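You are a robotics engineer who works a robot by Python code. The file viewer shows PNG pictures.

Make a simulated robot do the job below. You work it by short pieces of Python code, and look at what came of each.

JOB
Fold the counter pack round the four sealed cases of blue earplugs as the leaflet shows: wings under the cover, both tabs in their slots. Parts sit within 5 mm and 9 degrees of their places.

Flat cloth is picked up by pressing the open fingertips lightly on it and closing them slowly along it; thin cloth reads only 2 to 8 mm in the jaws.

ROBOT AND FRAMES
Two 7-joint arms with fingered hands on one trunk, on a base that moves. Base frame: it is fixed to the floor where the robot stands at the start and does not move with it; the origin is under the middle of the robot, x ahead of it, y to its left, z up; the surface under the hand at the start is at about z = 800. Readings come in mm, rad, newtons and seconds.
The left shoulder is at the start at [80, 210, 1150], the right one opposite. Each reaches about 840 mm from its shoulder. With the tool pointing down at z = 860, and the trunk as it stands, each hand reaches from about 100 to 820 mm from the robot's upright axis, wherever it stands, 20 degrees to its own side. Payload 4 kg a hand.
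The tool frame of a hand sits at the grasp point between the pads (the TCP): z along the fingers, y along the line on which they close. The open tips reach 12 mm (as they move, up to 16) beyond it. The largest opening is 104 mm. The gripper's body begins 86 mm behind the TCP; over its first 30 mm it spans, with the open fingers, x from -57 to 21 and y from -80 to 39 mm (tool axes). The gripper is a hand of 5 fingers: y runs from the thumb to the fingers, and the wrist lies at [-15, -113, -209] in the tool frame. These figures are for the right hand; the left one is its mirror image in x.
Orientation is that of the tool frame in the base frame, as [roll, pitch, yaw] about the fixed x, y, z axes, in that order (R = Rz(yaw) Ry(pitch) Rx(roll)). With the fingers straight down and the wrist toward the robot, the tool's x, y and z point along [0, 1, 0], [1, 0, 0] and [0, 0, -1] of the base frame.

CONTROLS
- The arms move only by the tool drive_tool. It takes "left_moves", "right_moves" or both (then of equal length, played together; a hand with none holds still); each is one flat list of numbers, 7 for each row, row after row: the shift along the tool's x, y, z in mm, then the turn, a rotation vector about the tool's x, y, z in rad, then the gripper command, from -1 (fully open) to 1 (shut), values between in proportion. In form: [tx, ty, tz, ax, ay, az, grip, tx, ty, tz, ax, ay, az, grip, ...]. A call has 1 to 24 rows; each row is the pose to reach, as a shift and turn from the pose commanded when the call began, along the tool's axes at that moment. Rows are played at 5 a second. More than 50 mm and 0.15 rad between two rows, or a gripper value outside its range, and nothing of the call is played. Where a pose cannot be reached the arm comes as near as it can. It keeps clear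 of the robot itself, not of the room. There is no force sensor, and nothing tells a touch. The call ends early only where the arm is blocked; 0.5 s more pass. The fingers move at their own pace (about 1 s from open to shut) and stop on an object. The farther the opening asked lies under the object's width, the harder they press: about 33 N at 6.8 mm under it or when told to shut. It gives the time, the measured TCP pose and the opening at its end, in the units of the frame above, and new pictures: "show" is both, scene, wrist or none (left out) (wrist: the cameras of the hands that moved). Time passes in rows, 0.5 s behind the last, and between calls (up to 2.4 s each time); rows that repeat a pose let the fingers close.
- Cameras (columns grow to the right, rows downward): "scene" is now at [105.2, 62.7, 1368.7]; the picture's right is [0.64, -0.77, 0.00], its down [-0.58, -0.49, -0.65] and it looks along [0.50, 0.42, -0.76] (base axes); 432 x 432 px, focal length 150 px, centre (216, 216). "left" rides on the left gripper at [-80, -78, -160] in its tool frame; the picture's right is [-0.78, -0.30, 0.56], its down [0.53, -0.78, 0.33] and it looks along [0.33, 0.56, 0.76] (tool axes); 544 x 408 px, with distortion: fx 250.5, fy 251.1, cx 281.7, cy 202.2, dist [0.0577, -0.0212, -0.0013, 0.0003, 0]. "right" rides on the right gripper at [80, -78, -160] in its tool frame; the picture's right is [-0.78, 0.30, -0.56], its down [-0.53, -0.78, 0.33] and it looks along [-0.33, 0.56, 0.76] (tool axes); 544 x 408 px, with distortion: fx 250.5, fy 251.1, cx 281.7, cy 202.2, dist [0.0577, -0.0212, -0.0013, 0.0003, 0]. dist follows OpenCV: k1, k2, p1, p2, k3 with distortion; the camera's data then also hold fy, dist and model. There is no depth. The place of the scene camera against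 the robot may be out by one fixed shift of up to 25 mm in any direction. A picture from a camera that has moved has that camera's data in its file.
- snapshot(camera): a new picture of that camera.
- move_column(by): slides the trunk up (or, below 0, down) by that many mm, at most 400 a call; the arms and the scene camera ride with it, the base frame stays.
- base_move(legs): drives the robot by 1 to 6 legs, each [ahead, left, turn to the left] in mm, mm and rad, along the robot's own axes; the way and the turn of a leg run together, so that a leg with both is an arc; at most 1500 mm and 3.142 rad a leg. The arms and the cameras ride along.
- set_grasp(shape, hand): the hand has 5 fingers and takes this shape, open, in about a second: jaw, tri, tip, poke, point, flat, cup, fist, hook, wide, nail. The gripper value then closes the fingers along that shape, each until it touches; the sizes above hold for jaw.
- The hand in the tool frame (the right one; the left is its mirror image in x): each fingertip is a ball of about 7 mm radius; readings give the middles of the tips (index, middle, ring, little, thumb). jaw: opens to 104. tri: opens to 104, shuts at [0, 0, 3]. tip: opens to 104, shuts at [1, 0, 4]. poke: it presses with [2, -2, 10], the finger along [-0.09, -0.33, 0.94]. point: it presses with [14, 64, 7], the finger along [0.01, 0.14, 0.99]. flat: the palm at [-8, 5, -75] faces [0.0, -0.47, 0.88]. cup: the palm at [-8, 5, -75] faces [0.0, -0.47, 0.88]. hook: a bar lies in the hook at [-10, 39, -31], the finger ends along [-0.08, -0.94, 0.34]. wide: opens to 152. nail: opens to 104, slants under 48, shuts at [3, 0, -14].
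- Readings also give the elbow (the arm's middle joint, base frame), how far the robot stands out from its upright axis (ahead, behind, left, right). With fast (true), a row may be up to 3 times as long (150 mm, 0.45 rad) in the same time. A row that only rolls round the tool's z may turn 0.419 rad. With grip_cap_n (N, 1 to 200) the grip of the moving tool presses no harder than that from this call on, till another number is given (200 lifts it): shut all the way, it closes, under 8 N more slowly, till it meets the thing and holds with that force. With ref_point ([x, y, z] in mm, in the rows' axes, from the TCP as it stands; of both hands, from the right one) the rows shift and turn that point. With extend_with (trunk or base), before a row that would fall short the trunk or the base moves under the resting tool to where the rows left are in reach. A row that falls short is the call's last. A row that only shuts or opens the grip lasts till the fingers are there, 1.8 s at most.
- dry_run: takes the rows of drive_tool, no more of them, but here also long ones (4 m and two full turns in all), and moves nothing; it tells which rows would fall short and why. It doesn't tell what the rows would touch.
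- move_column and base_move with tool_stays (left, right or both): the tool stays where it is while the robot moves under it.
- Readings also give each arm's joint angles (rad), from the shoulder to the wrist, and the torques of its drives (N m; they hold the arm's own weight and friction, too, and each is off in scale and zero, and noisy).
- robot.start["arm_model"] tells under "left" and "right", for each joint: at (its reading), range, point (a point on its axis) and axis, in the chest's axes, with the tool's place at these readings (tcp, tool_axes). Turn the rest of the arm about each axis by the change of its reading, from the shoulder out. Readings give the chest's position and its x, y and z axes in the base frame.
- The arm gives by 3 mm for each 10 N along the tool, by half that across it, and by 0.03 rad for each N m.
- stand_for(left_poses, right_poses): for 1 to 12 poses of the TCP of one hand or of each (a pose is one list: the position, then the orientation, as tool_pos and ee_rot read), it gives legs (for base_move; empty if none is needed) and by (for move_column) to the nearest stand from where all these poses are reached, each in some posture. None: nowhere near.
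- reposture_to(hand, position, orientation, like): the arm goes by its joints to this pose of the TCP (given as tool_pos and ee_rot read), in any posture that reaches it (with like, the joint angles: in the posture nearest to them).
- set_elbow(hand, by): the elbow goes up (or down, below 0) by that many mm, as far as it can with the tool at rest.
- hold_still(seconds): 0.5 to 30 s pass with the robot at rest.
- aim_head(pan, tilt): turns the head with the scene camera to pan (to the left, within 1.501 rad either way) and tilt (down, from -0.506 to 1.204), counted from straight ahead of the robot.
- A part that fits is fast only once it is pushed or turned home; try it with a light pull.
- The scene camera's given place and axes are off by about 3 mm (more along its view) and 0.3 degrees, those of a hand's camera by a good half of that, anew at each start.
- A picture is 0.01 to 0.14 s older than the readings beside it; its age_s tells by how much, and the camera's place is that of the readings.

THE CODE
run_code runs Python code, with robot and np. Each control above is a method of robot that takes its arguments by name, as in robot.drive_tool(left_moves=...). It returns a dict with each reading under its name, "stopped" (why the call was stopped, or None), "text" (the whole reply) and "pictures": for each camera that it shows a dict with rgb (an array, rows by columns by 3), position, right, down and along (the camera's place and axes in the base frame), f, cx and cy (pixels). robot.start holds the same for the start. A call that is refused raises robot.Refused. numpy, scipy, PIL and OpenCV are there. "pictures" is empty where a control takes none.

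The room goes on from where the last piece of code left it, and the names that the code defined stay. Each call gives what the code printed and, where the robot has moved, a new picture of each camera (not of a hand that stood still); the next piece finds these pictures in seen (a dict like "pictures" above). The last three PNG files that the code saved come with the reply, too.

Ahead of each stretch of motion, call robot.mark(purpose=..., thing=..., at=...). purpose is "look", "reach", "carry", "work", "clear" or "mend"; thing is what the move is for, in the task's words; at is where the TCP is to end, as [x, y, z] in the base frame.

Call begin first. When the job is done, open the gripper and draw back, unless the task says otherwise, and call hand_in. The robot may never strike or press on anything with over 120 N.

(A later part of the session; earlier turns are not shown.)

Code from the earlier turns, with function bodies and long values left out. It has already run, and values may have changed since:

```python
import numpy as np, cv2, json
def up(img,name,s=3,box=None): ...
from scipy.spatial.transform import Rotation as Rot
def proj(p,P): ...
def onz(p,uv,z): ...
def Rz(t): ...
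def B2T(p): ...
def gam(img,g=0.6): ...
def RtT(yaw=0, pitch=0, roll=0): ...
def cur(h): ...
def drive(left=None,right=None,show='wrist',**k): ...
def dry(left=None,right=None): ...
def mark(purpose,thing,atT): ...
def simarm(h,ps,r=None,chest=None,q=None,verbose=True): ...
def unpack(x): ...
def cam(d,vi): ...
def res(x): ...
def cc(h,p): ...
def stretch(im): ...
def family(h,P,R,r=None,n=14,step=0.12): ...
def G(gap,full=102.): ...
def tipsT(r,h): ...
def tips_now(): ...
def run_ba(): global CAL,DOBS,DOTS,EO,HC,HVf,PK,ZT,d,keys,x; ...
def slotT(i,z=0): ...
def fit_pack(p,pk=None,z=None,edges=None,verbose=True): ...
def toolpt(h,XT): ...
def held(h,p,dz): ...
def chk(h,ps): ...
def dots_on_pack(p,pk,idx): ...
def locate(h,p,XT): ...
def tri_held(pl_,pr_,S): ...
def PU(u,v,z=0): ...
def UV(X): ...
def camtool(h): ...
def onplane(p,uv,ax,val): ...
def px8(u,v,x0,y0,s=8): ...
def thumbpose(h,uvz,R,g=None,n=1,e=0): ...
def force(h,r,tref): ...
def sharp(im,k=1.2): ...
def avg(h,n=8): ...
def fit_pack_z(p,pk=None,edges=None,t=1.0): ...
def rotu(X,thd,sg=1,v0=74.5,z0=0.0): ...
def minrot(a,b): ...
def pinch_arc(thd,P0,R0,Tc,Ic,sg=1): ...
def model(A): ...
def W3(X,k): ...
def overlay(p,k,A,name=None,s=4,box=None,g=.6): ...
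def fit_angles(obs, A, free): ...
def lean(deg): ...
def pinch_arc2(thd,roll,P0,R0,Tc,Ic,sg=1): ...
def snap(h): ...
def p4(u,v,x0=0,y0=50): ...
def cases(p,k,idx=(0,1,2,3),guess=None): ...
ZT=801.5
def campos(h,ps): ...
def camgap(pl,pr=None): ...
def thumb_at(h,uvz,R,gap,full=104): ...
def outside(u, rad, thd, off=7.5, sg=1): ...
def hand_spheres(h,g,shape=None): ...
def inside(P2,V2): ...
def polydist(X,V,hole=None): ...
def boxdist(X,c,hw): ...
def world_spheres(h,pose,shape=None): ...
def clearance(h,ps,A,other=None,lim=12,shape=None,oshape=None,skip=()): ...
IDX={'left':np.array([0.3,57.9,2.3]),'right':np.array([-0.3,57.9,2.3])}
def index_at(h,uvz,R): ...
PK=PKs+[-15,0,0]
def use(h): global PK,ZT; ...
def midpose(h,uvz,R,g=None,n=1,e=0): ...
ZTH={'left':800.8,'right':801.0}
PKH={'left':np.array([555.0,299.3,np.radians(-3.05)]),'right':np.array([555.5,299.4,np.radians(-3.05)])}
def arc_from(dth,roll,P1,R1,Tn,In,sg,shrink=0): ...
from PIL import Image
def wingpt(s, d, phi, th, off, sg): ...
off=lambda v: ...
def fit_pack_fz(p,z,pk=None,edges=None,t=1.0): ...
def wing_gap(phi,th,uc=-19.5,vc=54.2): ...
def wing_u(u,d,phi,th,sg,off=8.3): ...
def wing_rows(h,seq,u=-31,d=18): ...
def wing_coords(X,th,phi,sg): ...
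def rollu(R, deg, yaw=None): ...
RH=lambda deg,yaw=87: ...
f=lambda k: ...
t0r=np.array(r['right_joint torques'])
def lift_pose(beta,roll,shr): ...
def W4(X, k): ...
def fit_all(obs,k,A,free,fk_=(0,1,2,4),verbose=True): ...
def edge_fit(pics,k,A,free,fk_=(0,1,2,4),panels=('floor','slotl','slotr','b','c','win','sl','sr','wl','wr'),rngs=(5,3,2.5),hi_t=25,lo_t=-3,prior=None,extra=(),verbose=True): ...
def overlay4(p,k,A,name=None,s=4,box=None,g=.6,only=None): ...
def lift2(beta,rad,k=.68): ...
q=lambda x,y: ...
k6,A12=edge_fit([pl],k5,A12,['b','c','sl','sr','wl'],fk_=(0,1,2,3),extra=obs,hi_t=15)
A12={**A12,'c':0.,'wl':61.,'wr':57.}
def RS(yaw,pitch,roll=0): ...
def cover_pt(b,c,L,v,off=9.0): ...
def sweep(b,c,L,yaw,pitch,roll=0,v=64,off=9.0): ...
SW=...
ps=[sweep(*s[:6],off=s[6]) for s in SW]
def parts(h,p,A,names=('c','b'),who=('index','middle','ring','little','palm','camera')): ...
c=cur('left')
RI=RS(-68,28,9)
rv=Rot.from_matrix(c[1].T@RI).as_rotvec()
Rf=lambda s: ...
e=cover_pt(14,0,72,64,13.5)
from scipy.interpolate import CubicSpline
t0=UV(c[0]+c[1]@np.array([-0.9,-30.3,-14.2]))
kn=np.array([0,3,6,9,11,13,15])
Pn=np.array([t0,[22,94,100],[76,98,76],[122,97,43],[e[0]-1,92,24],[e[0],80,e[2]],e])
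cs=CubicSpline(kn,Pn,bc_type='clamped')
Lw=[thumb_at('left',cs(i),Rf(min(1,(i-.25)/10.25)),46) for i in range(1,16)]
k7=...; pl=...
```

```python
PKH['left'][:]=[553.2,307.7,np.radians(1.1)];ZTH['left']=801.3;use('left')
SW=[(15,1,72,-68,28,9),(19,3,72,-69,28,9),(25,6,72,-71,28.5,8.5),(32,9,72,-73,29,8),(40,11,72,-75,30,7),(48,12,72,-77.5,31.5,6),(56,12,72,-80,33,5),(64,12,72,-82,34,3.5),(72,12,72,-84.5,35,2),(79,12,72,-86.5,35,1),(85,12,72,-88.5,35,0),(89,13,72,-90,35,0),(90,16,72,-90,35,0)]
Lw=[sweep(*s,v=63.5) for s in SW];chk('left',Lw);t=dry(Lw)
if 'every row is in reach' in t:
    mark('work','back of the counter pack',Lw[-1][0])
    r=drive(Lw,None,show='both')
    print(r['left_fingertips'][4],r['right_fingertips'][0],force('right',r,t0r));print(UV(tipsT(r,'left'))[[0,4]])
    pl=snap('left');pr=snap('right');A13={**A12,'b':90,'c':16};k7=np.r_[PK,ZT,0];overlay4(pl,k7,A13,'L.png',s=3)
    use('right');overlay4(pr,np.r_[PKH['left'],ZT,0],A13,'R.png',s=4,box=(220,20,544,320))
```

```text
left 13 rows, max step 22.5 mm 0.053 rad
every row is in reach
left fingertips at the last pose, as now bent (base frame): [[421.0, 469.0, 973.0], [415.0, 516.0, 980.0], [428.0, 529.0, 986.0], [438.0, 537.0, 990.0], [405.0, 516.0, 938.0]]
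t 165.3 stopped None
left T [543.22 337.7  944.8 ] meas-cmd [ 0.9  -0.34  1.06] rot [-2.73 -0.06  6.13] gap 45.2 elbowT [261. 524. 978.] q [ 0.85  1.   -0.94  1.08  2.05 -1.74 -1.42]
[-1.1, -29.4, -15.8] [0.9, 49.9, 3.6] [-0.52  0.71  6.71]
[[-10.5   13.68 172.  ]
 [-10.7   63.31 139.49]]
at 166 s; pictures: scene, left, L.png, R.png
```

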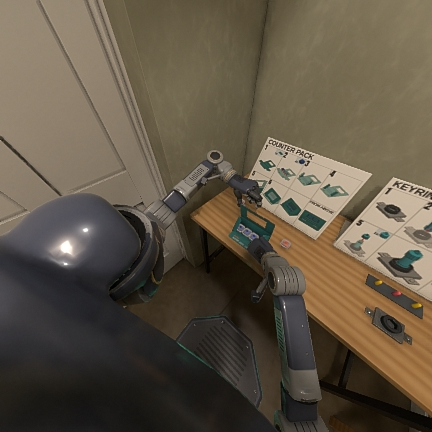

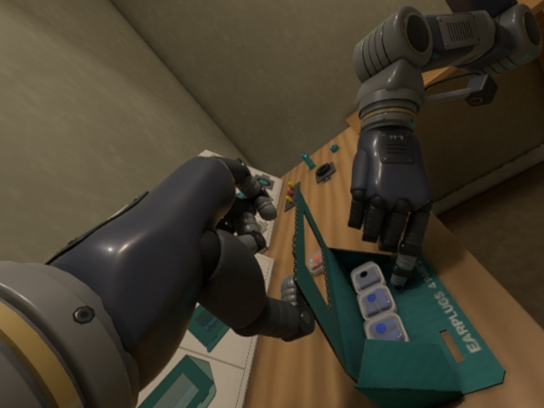

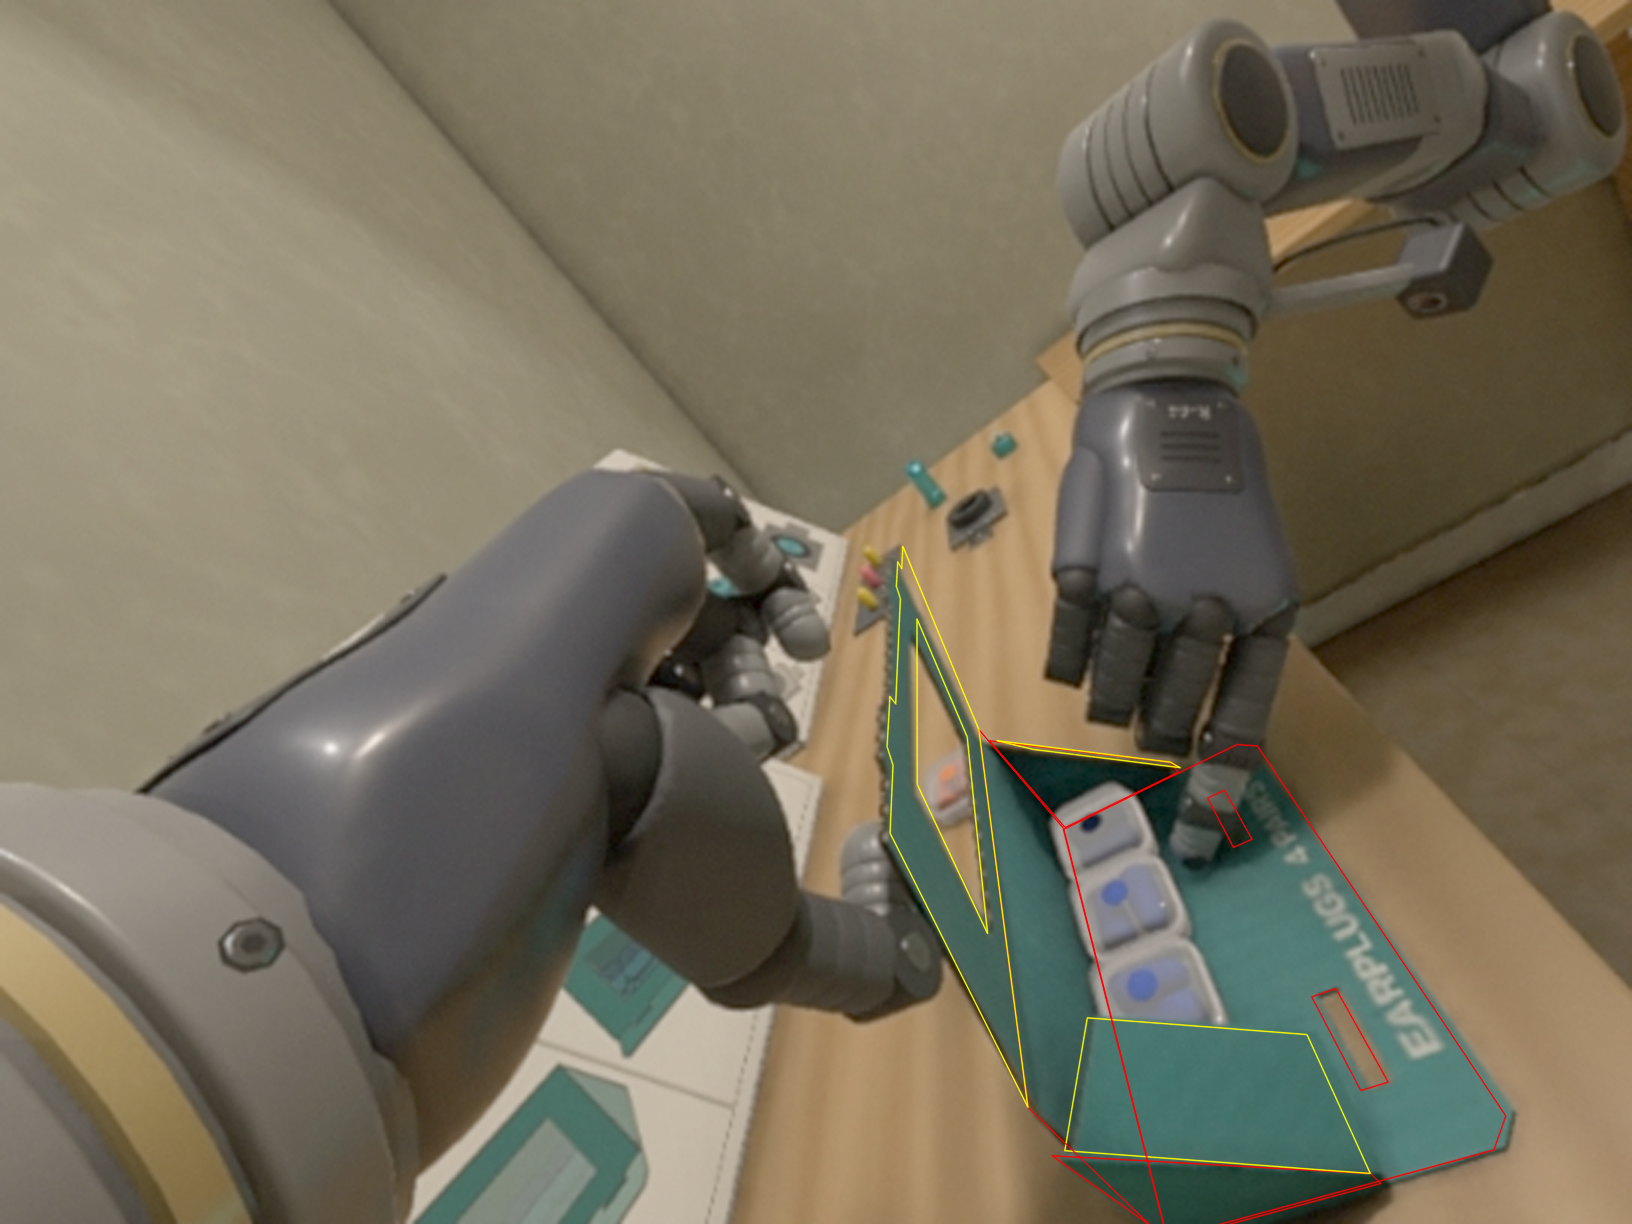

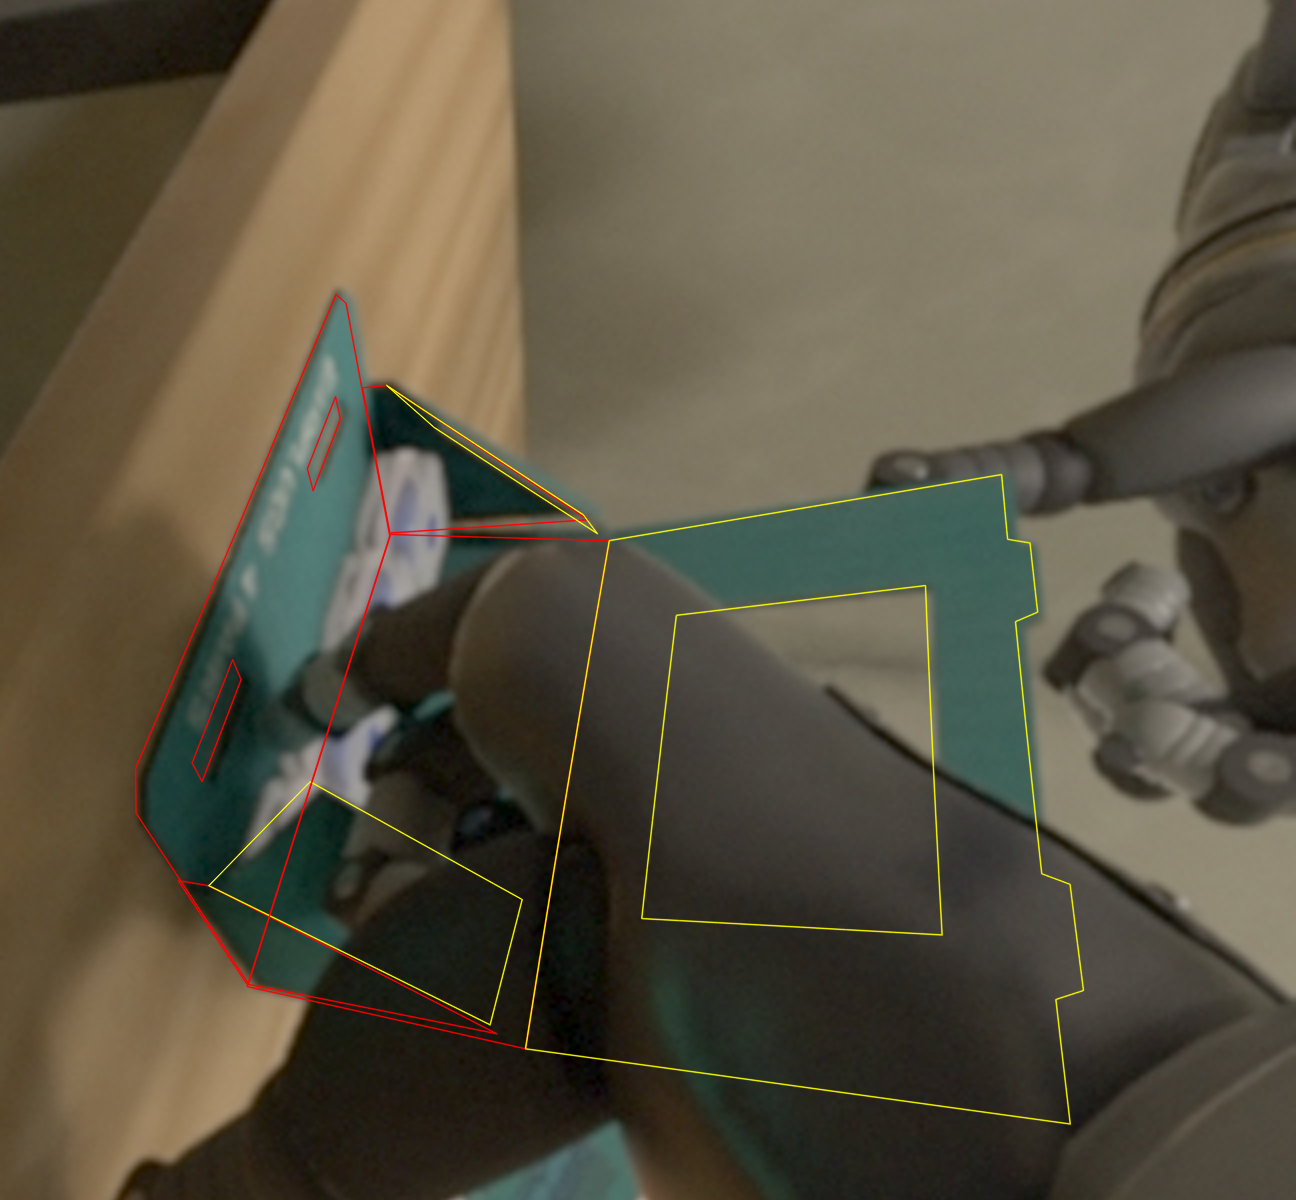

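```python
use('left');k7,A13=edge_fit([pl],np.r_[PK,ZT,0],A13,['b','c','sl','sr'],fk_=(0,1,2,3),hi_t=15,panels=('floor','slotl','b','c','win','sl','sr'))
PKH['left'][:]=[553.2,307.9,np.radians(1.2)];PKH['right'][:]=[554.4,308.6,np.radians(1.3)];use('left')
SW=[(90,23,72,-90,35,0),(90,31,72,-90,34.5,0),(90,38,71.5,-90,34,0),(90,44,71,-90,33,0)]
Lw=[sweep(*s,v=63.5) for s in SW]
use('right');c=cur('right');t1=UV(c[0]+c[1]@IDX['right']);print('holder cmd',t1,'meas',UV(tipsT(r,'right')[0]))
Rw=[c]*4+[(c[0]+Rz(PK[2])@np.array(d),c[1],-1.0) for d in ([0,-2,2.2],[-1,-5,4.6],[-3,-8,7.5],[-8,-9,11.5])]
chk('left',Lw);chk('right',Rw)
for p in (Rw[0],Rw[-1]): clearance('right',[p],{**A13,'b':90,'c':45},other=[Lw[-1]],lim=20)
```

```text
pack [552.91 309.22] yaw 2.63 z 800.0 tilt 0.0 {'b': '90.0+-0.2', 'c': '13.6+-0.2', 'sl': '81.6+-0.4', 'sr': '91.2+-0.0'} rms 0.20 {'floor': 37, 'slotl': 14, 'b': 5, 'c': 58, 'win': 52, 'sl': 5}
holder cmd [-47.74 -23.35   4.3 ] meas [-48.96 -31.35   7.8 ]
left 4 rows, max step 10.2 mm 0.017 rad
right 8 rows, max step 6.5 mm 0.000 rad
right 0 wr/middle 11, c/palm 12, cases/index 4, table/index -4
right 0 wr/index 14, c/little 11, cases/index 12, table/index 7
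at 166 s; pictures: none, as the robot has not moved
```

```python
PKH['left'][:]=[552.9,308.2,np.radians(2.6)];PKH['right'][:]=[554.1,308.8,np.radians(2.6)];use('left')
Lw=[sweep(s[0],s[1],s[2],s[3]-.7,s[4],s[5],v=63.5) for s in SW];chk('left',Lw)
mark('work','cover of the counter pack',Lw[-1][0])
r=drive(Lw,Rw,show='both')
print(r['left_fingertips'][4],r['right_fingertips'][0]);print(UV(tipsT(r,'left'))[[0,4]],UV(tipsT(r,'right'))[0])
pl=snap('left');pr=snap('right');A14={**A13,'b':90,'c':43};k7=np.r_[PK,ZT,0];overlay4(pl,k7,A14,'L.png',s=4,box=(220,100,544,408))
use('right');overlay4(pr,np.r_[PK,ZT,0],A14,'R.png',s=4,box=(220,20,544,320))
```

```text
left 4 rows, max step 10.3 mm 0.017 rad
t 169.1 stopped None
left T [509.22 337.59 929.6 ] meas-cmd [0.01 1.   1.38] rot [-1.85  5.94  6.17] gap 46.0 elbowT [226. 524. 960.] q [ 0.97  0.92 -0.99  1.26  2.   -1.72 -1.37]
right T [495.08 215.61 821.2 ] meas-cmd [ 0.15 -1.71  0.93] rot [-4.52  2.13  3.82] gap 94.8 elbowT [183. -76. 853.] q [-0.99  0.16  0.27  1.85 -0.05 -1.12 -0.97]
[-1.2, -31.2, -15.5] [-0.4, 54.1, 4.4]
[[-43.44  13.83 156.19]
 [-43.31  65.95 124.26]] [-54.03 -36.41  14.85]
at 170 s; pictures: scene, right, left, L.png, R.png
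```

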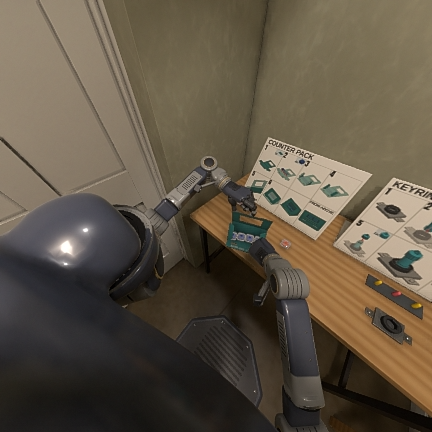

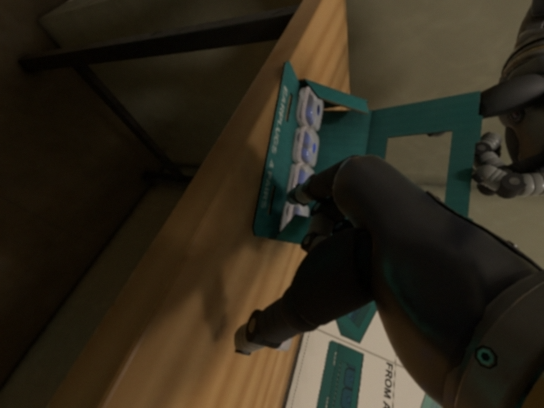

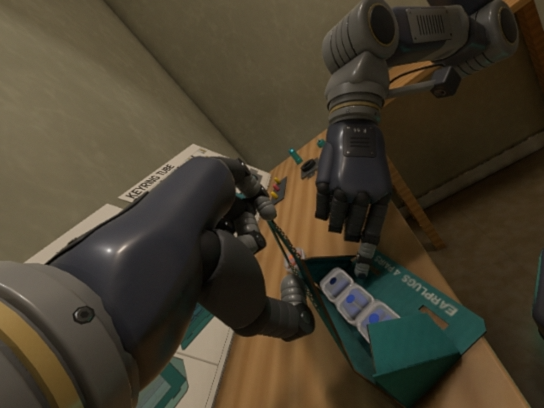

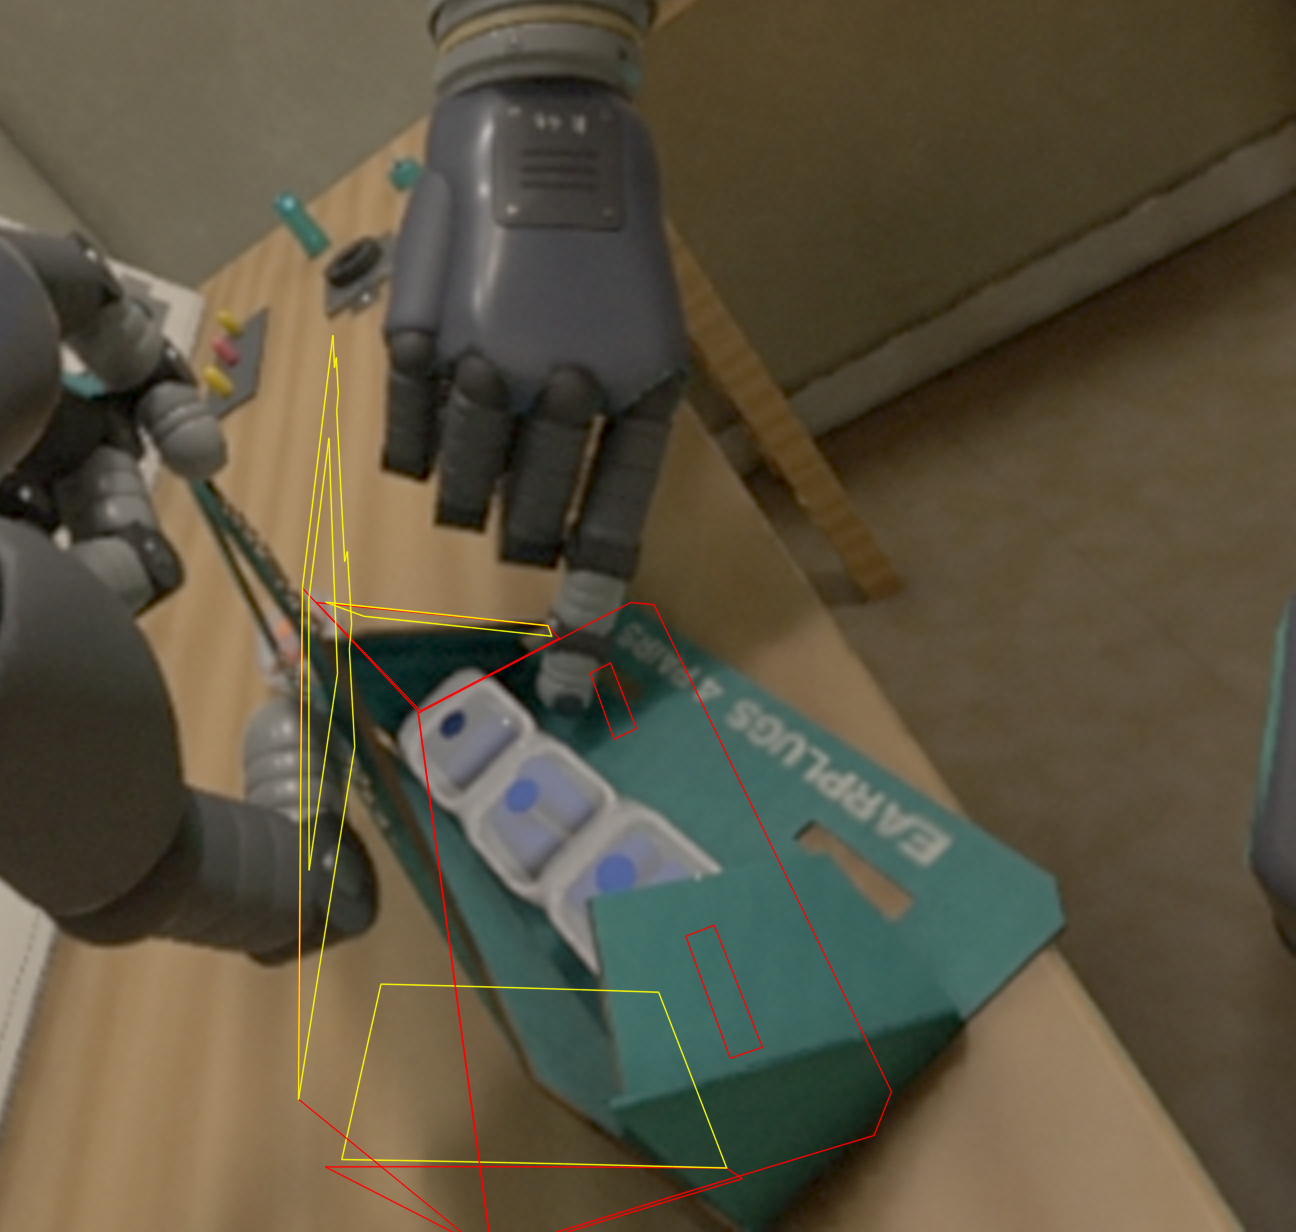

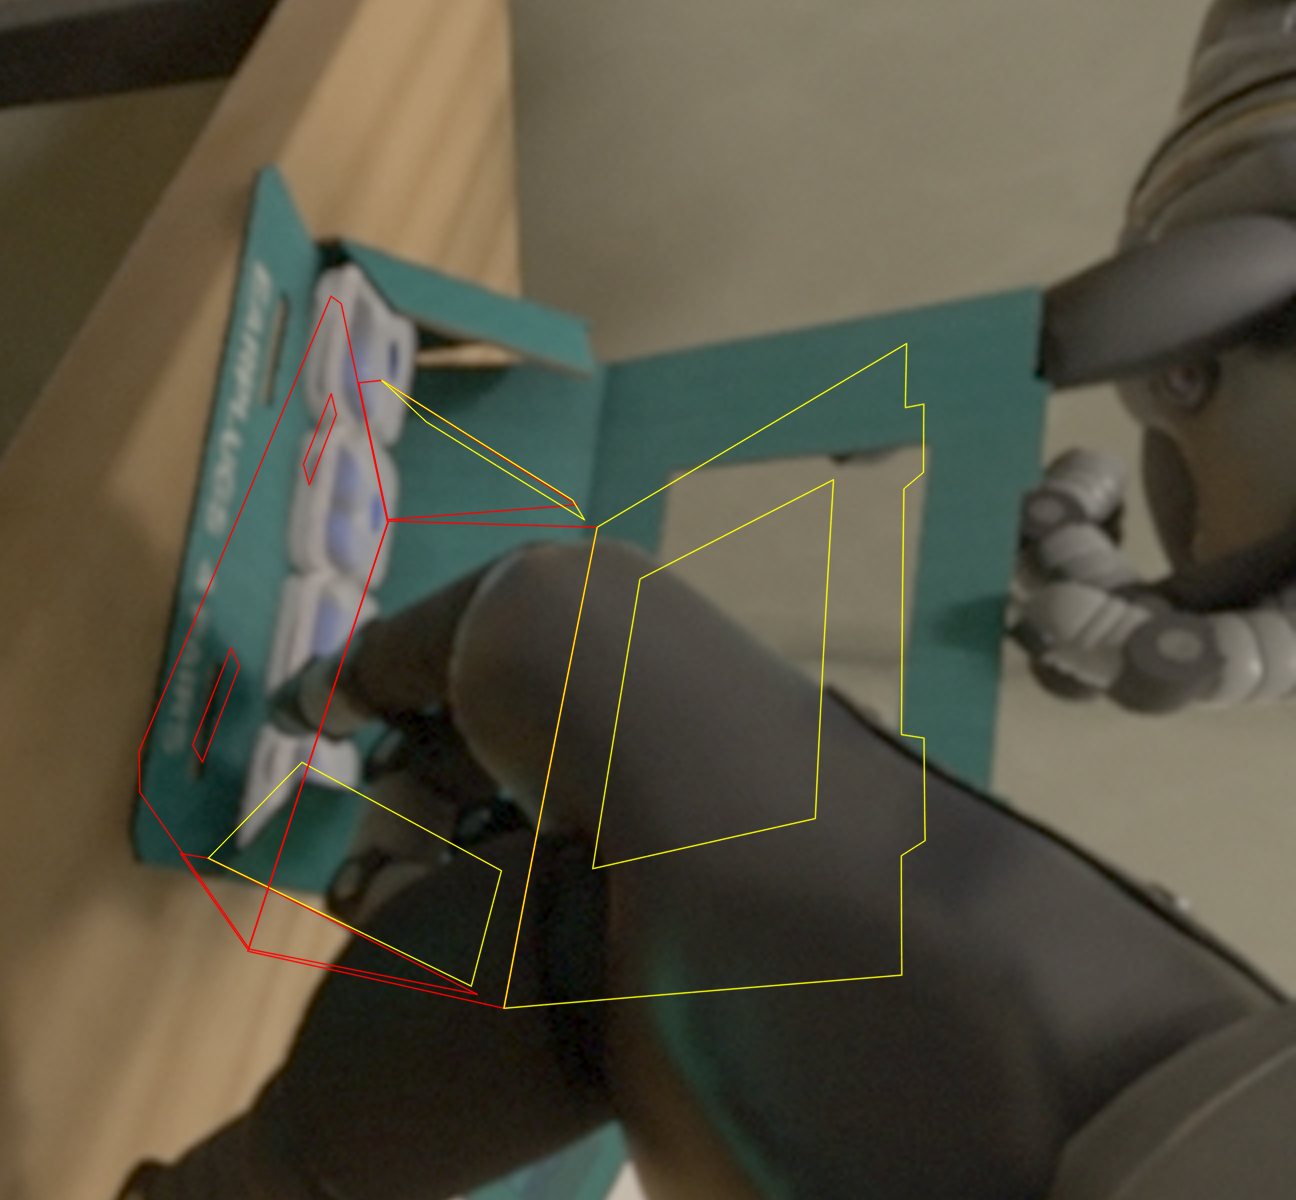

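```python
use('left');q=lambda x,y:px8(x,y,220,100,4);q2=lambda x,y:px8(x,y,220,20,4)
obs=[(pl,'floor',0,q(1055,877)),(pl,'floor',1,q(1065,920)),(pl,'slotl',0,q(815,820)),(pl,'slotl',1,q(913,903)),(pl,'sl',2,q(612,1104)),(pl,'wl',2,q(592,897)),(pl,'sl',0,q(965,1020)),(pl,'b',1,q(533,1080)),(pl,'sr',2,q(325,632)),
(pr,'b',1,q2(606,366)),(pr,'c',1,q2(1036,288)),(pr,'win',1,q2(927,446)),(pr,'win',0,q2(672,472)),(pr,'floor',0,q2(262,168)),(pr,'sl',2,q2(590,322)),(pr,'wl',2,q2(593,375))]
k5,A14=fit_all(obs,np.r_[525,305,np.radians(28),ZT,0],{**A13,'b':75,'c':20},['b','c','sl','sr','wl'],fk_=(0,1,2,4))
k8,A14=edge_fit([pl,pr],k5,A14,['b','c','sl','sr','wl'],fk_=(0,1,2,4),extra=obs,hi_t=12,panels=('floor','slotl','b','c','win','sl','sr'))
overlay4(pl,k8,A14,'L.png',s=4,box=(220,100,544,408));overlay4(pr,k8,A14,'R.png',s=4,box=(220,20,544,320))
PKH['left'][:]=k8[:3];PKH['right'][:]=k8[:3]+[1,.5,0];use('left')
print('left tips',UV(tipsT(r,'left')).round(1));print('right tips',UV(tipsT(r,'right')).round(1))
print('corners T',[B2T(W4(x,k8)[0]).round() for x in model(A14)['floor']])
cases(pl,k8[:4],(1,2,3))
sc=robot.snapshot(camera='scene')['pictures']['scene'];up(gam(sc['rgb'],.7),'S.png',12,box=(200,175,300,280))
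```

```text
pack [527.81 319.84] yaw 24.49 z 801.3 tilt 0.4 {'b': 83.5, 'c': 23.9, 'sl': 81.6, 'sr': 92.0, 'wl': 60.4} res [ 1.1  1.2  0.2  1.2  0.8 -0.8  2.1 -1.2  0.6  0.1  0.6  0.1  0.5  0.1 -1.8 -1.6 -3.9  2.6  0.2  1.5  0.5 -0.1  1.1 -0.4 -0.1  1.  -1.6  0.8 -1.6  1.3 -1.
 -0.3]
pack [528.59 321.56] yaw 25.54 z 801.3 tilt 0.9 {'b': '83.9+-0.2', 'c': '20.6+-0.3', 'sl': '82.1+-0.2', 'sr': '92.2+-0.7', 'wl': '61.6+-1.1'} rms 0.77 {'floor': 91, 'slotl': 12, 'b': 19, 'c': 12, 'sr': 8, 'sl': 15}
left tips [[-18.4   7.1 156.2]
 [  9.9  45.7 165.5]
 [ 26.9  45.8 171.7]
 [ 40.   45.5 175.8]
 [  2.   55.1 124.3]]
right tips [[ -47.8  -35.    14.8]
 [ -97.3  -71.8   61.3]
 [ -92.1  -78.    78.2]
 [ -89.3  -80.1   90.8]
 [-103.1 -134.2   20.2]]
corners T [array([422., 347., 802.]), array([425., 354., 802.]), array([497., 388., 804.]), array([560., 255., 804.]), array([489., 221., 802.]), array([481., 223., 802.])]
cases {1: array([-25. ,  18.3]), 2: array([-21. , -17.5]), 3: array([-19.3, -55.2])}
at 173 s; pictures: L.png, R.png, S.png
```

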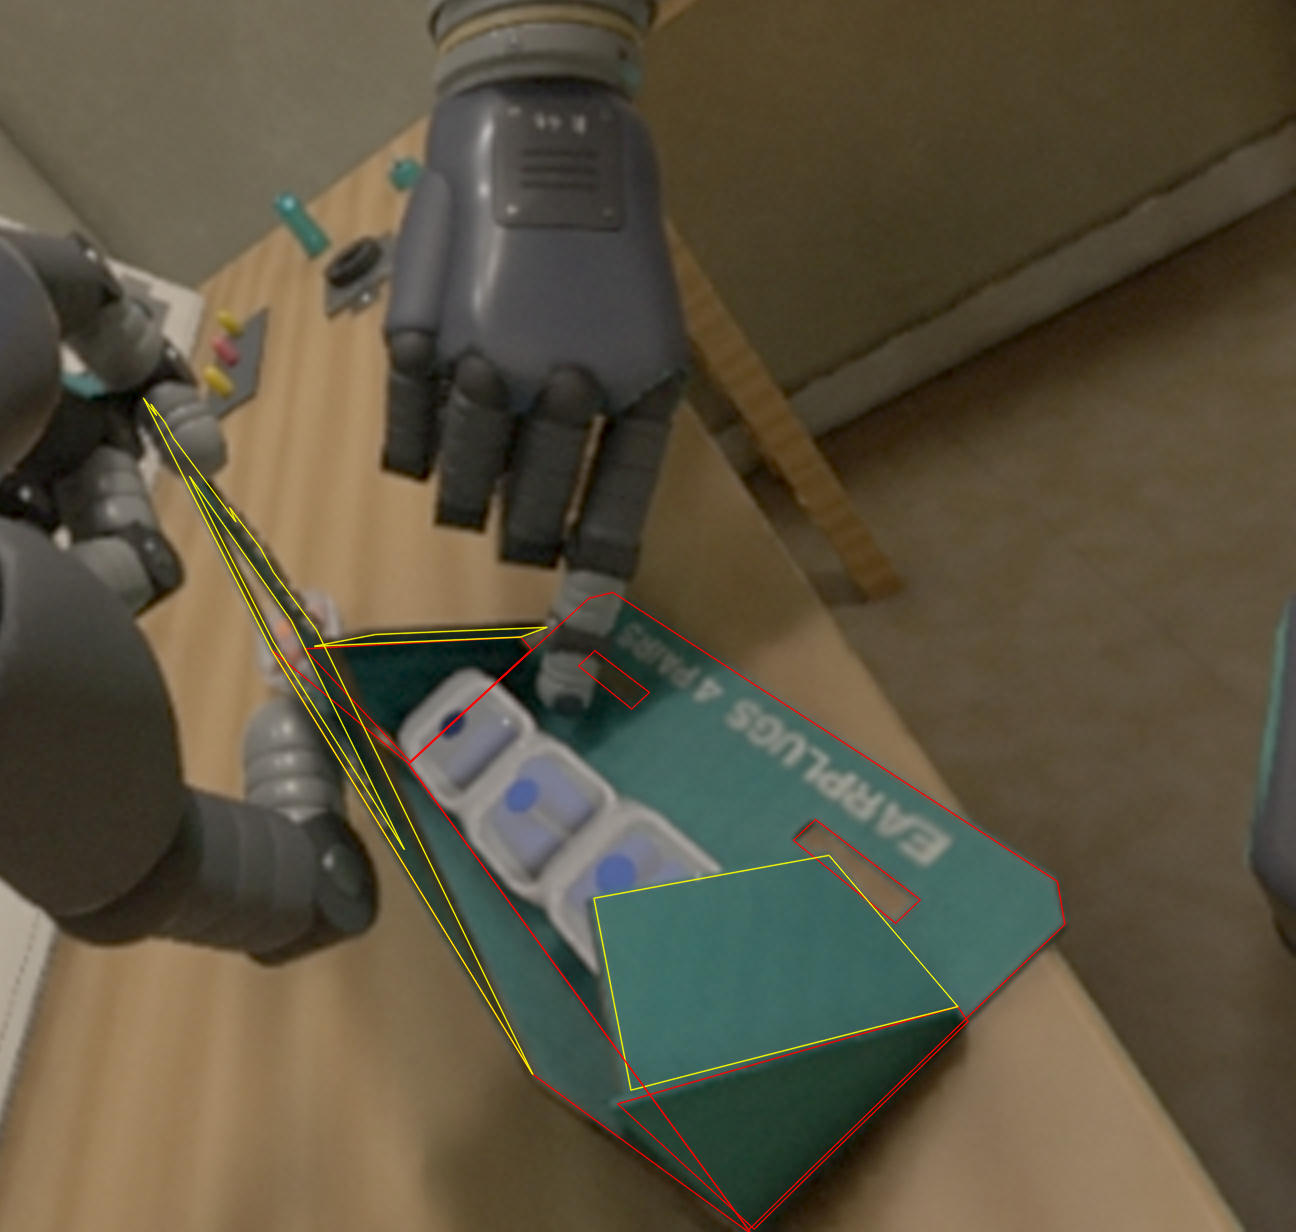

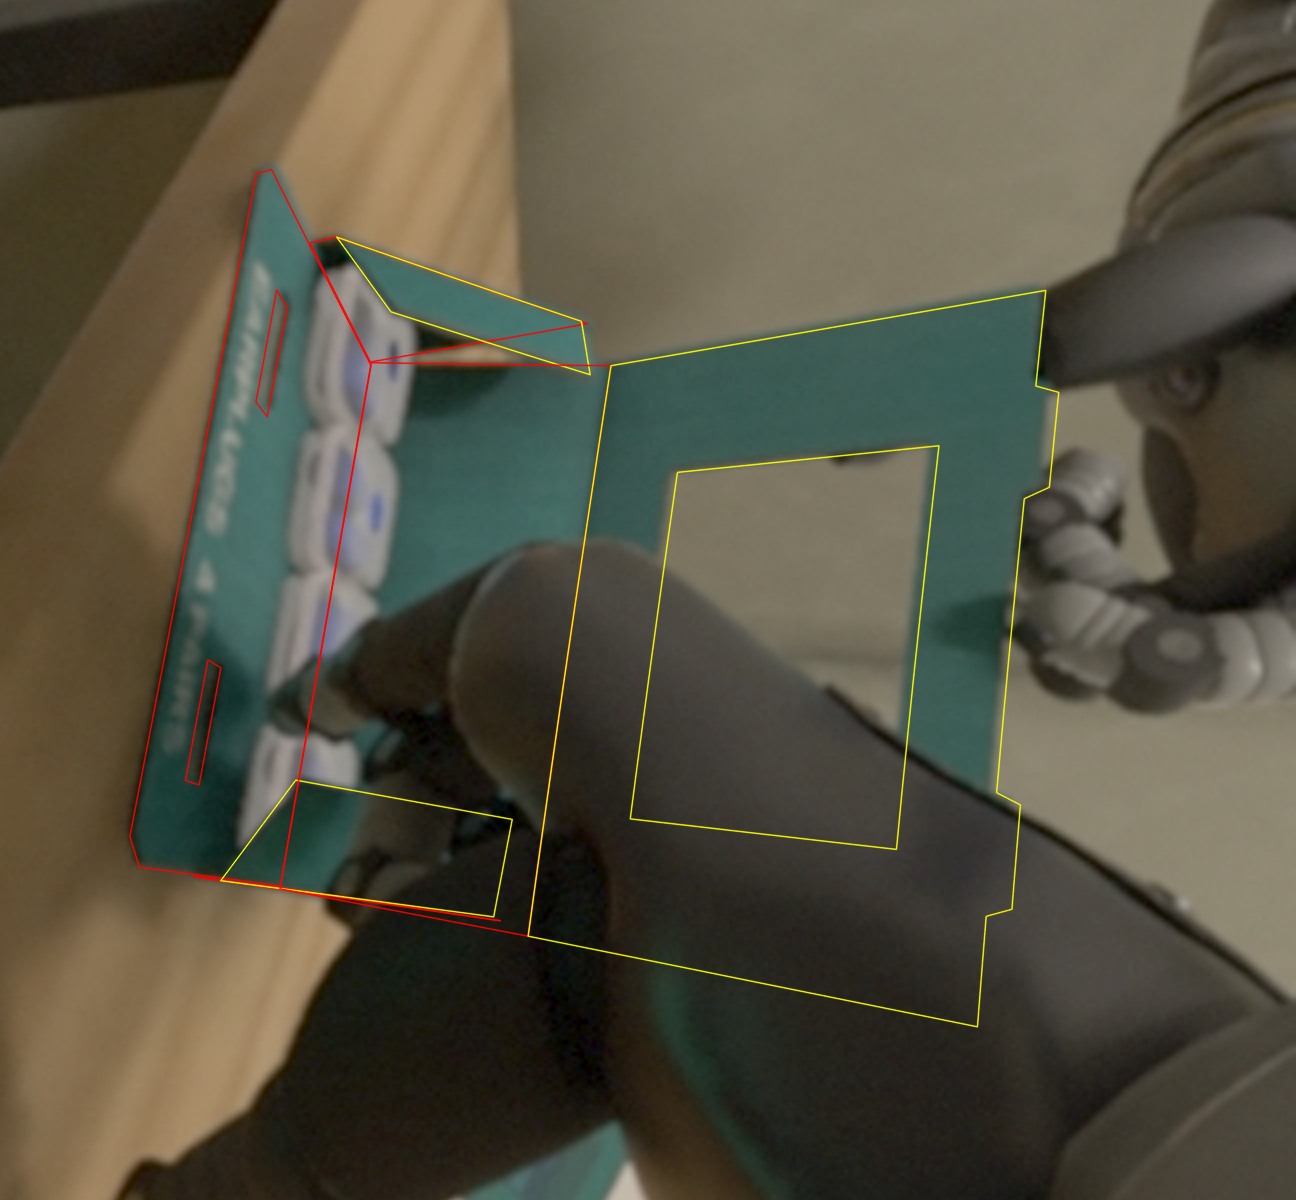

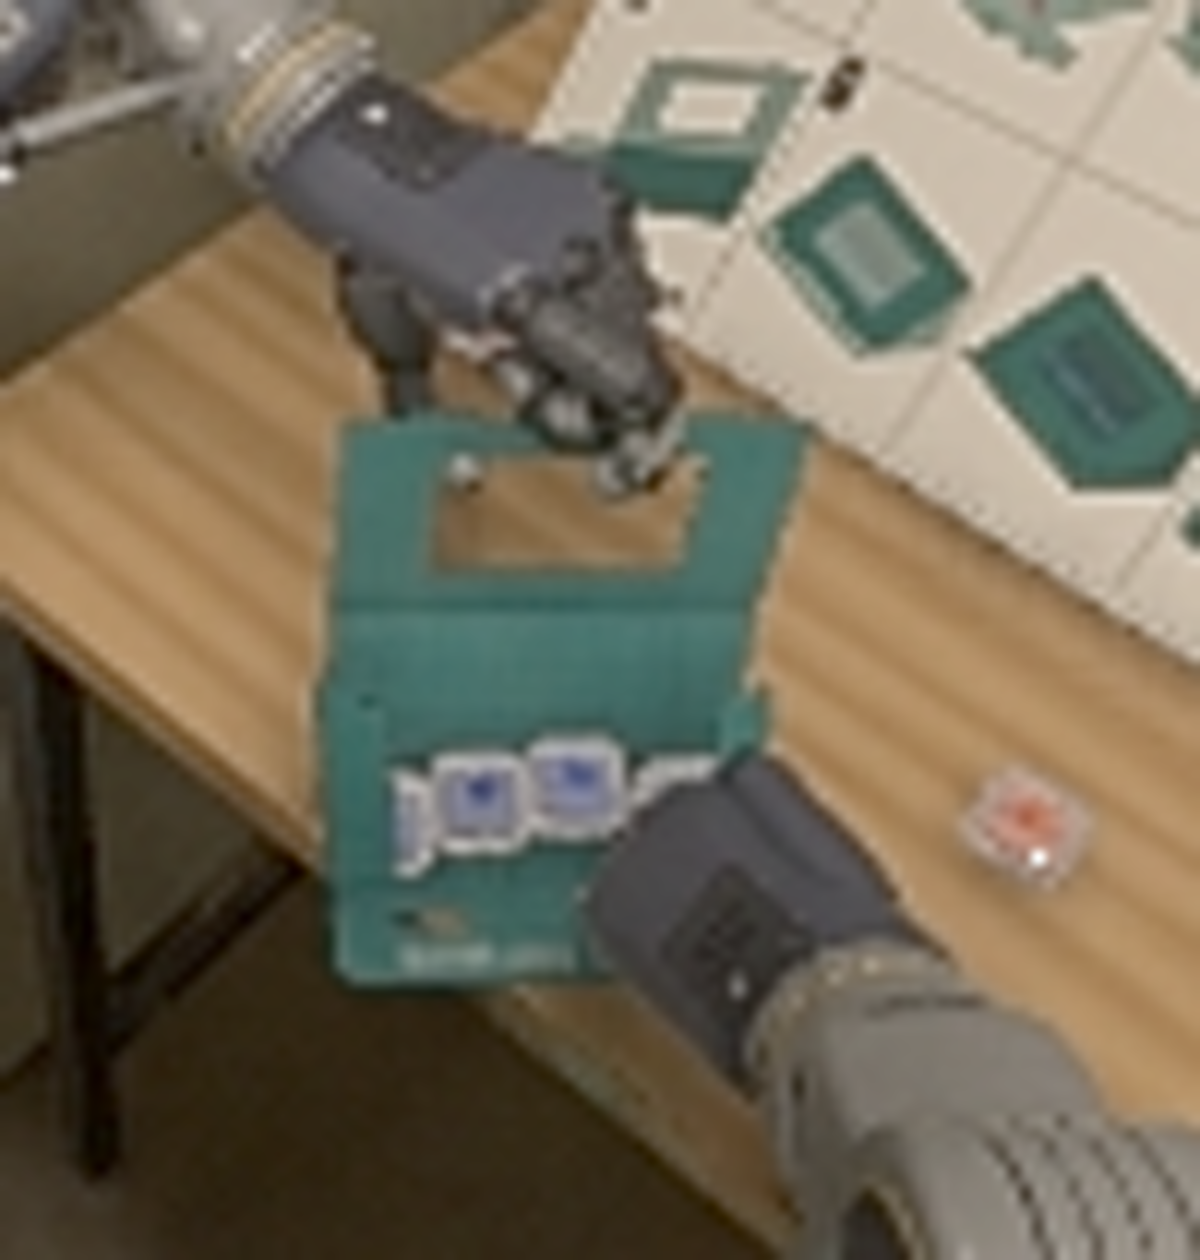

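```python
use('right');kR,_=edge_fit([pr],k8,A14,['b','c'],fk_=(0,1,2,3),hi_t=12,panels=('floor','slotl','b','c','win'))
use('left');kL,A15=edge_fit([pl],k8,A14,['b','sl'],fk_=(0,1,2,3),hi_t=12,panels=('floor','slotl','b','sl','sr'),extra=[o for o in obs if o[0] is pl])
def case_outline(u,v,z,yaw=0,h=17.75,rc=6):
    t=np.linspace(0,np.pi/2,5);P=np.concatenate([np.c_[(h-rc)*sx+rc*np.cos(t+a),(h-rc)*sy+rc*np.sin(t+a)] for (sx,sy),a in (((1,1),0),((-1,1),np.pi/2),((-1,-1),np.pi),((1,-1),1.5*np.pi))])
    P=P@Rz(np.radians(yaw))[:2,:2].T;return np.c_[P+[u,v],np.full(len(P),z)]
def show_cases(p,k,C,name,s,box,g=.6):
    im=cv2.resize(gam(p['rgb'],g),None,fx=s,fy=s,interpolation=cv2.INTER_CUBIC)
    for c in C:
        for z,col in ((0.5,(255,0,0)),(15,(255,255,0))):
            u=(proj(p,W4(case_outline(c[0],c[1],z,*c[2:]),k))+.5)*s-.5;cv2.polylines(im,[np.round(u*16).astype(np.int32)],True,col,1,cv2.LINE_AA,4)
        u=(proj(p,W4([c[0],c[1],HC],k))[0]+.5)*s-.5;cv2.circle(im,tuple(int(x) for x in u),4,(255,0,0),-1)
    Image.fromarray(im[box[1]*s:box[3]*s,box[0]*s:box[2]*s]).save(name)
print(HC);cl=cases(pl,kL[:4],(1,2,3))
C=[(-31,54.5),(-25,18.5),(-21,-17.5),(-19.5,-54)]
show_cases(pr,kR,C,'R.png',9,(265,70,345,240));show_cases(pl,kL,C,'L.png',9,(305,250,445,380))
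for u in ((1230,1225),(1075,975),(950,795),(700,430)): print('edge',B2T(onz(pl,np.array(q(*u)),801)).round(1))
```

```text
pack [527.91 321.  ] yaw 25.02 z 802.3 tilt 0.9 {'b': '81.1+-2.0', 'c': '20.6+-0.0'} rms 0.19 {'floor': 56, 'b': 3}
pack [528.57 320.77] yaw 25.25 z 800.9 tilt 0.9 {'b': '84.0+-0.3', 'sl': '82.1+-0.4'} rms 0.82 {'floor': 35, 'slotl': 12, 'b': 12, 'sr': 2}
16.151732854710076
cases {1: array([-24.7,  18.5]), 2: array([-20.5, -17.3]), 3: array([-18.7, -55.1])}
edge [429.  399.2 801. ]
edge [428.6 362.  801. ]
edge [430. 323. 801.]
edge [434.7 166.4 801. ]
at 173 s; pictures: R.png, L.png
```

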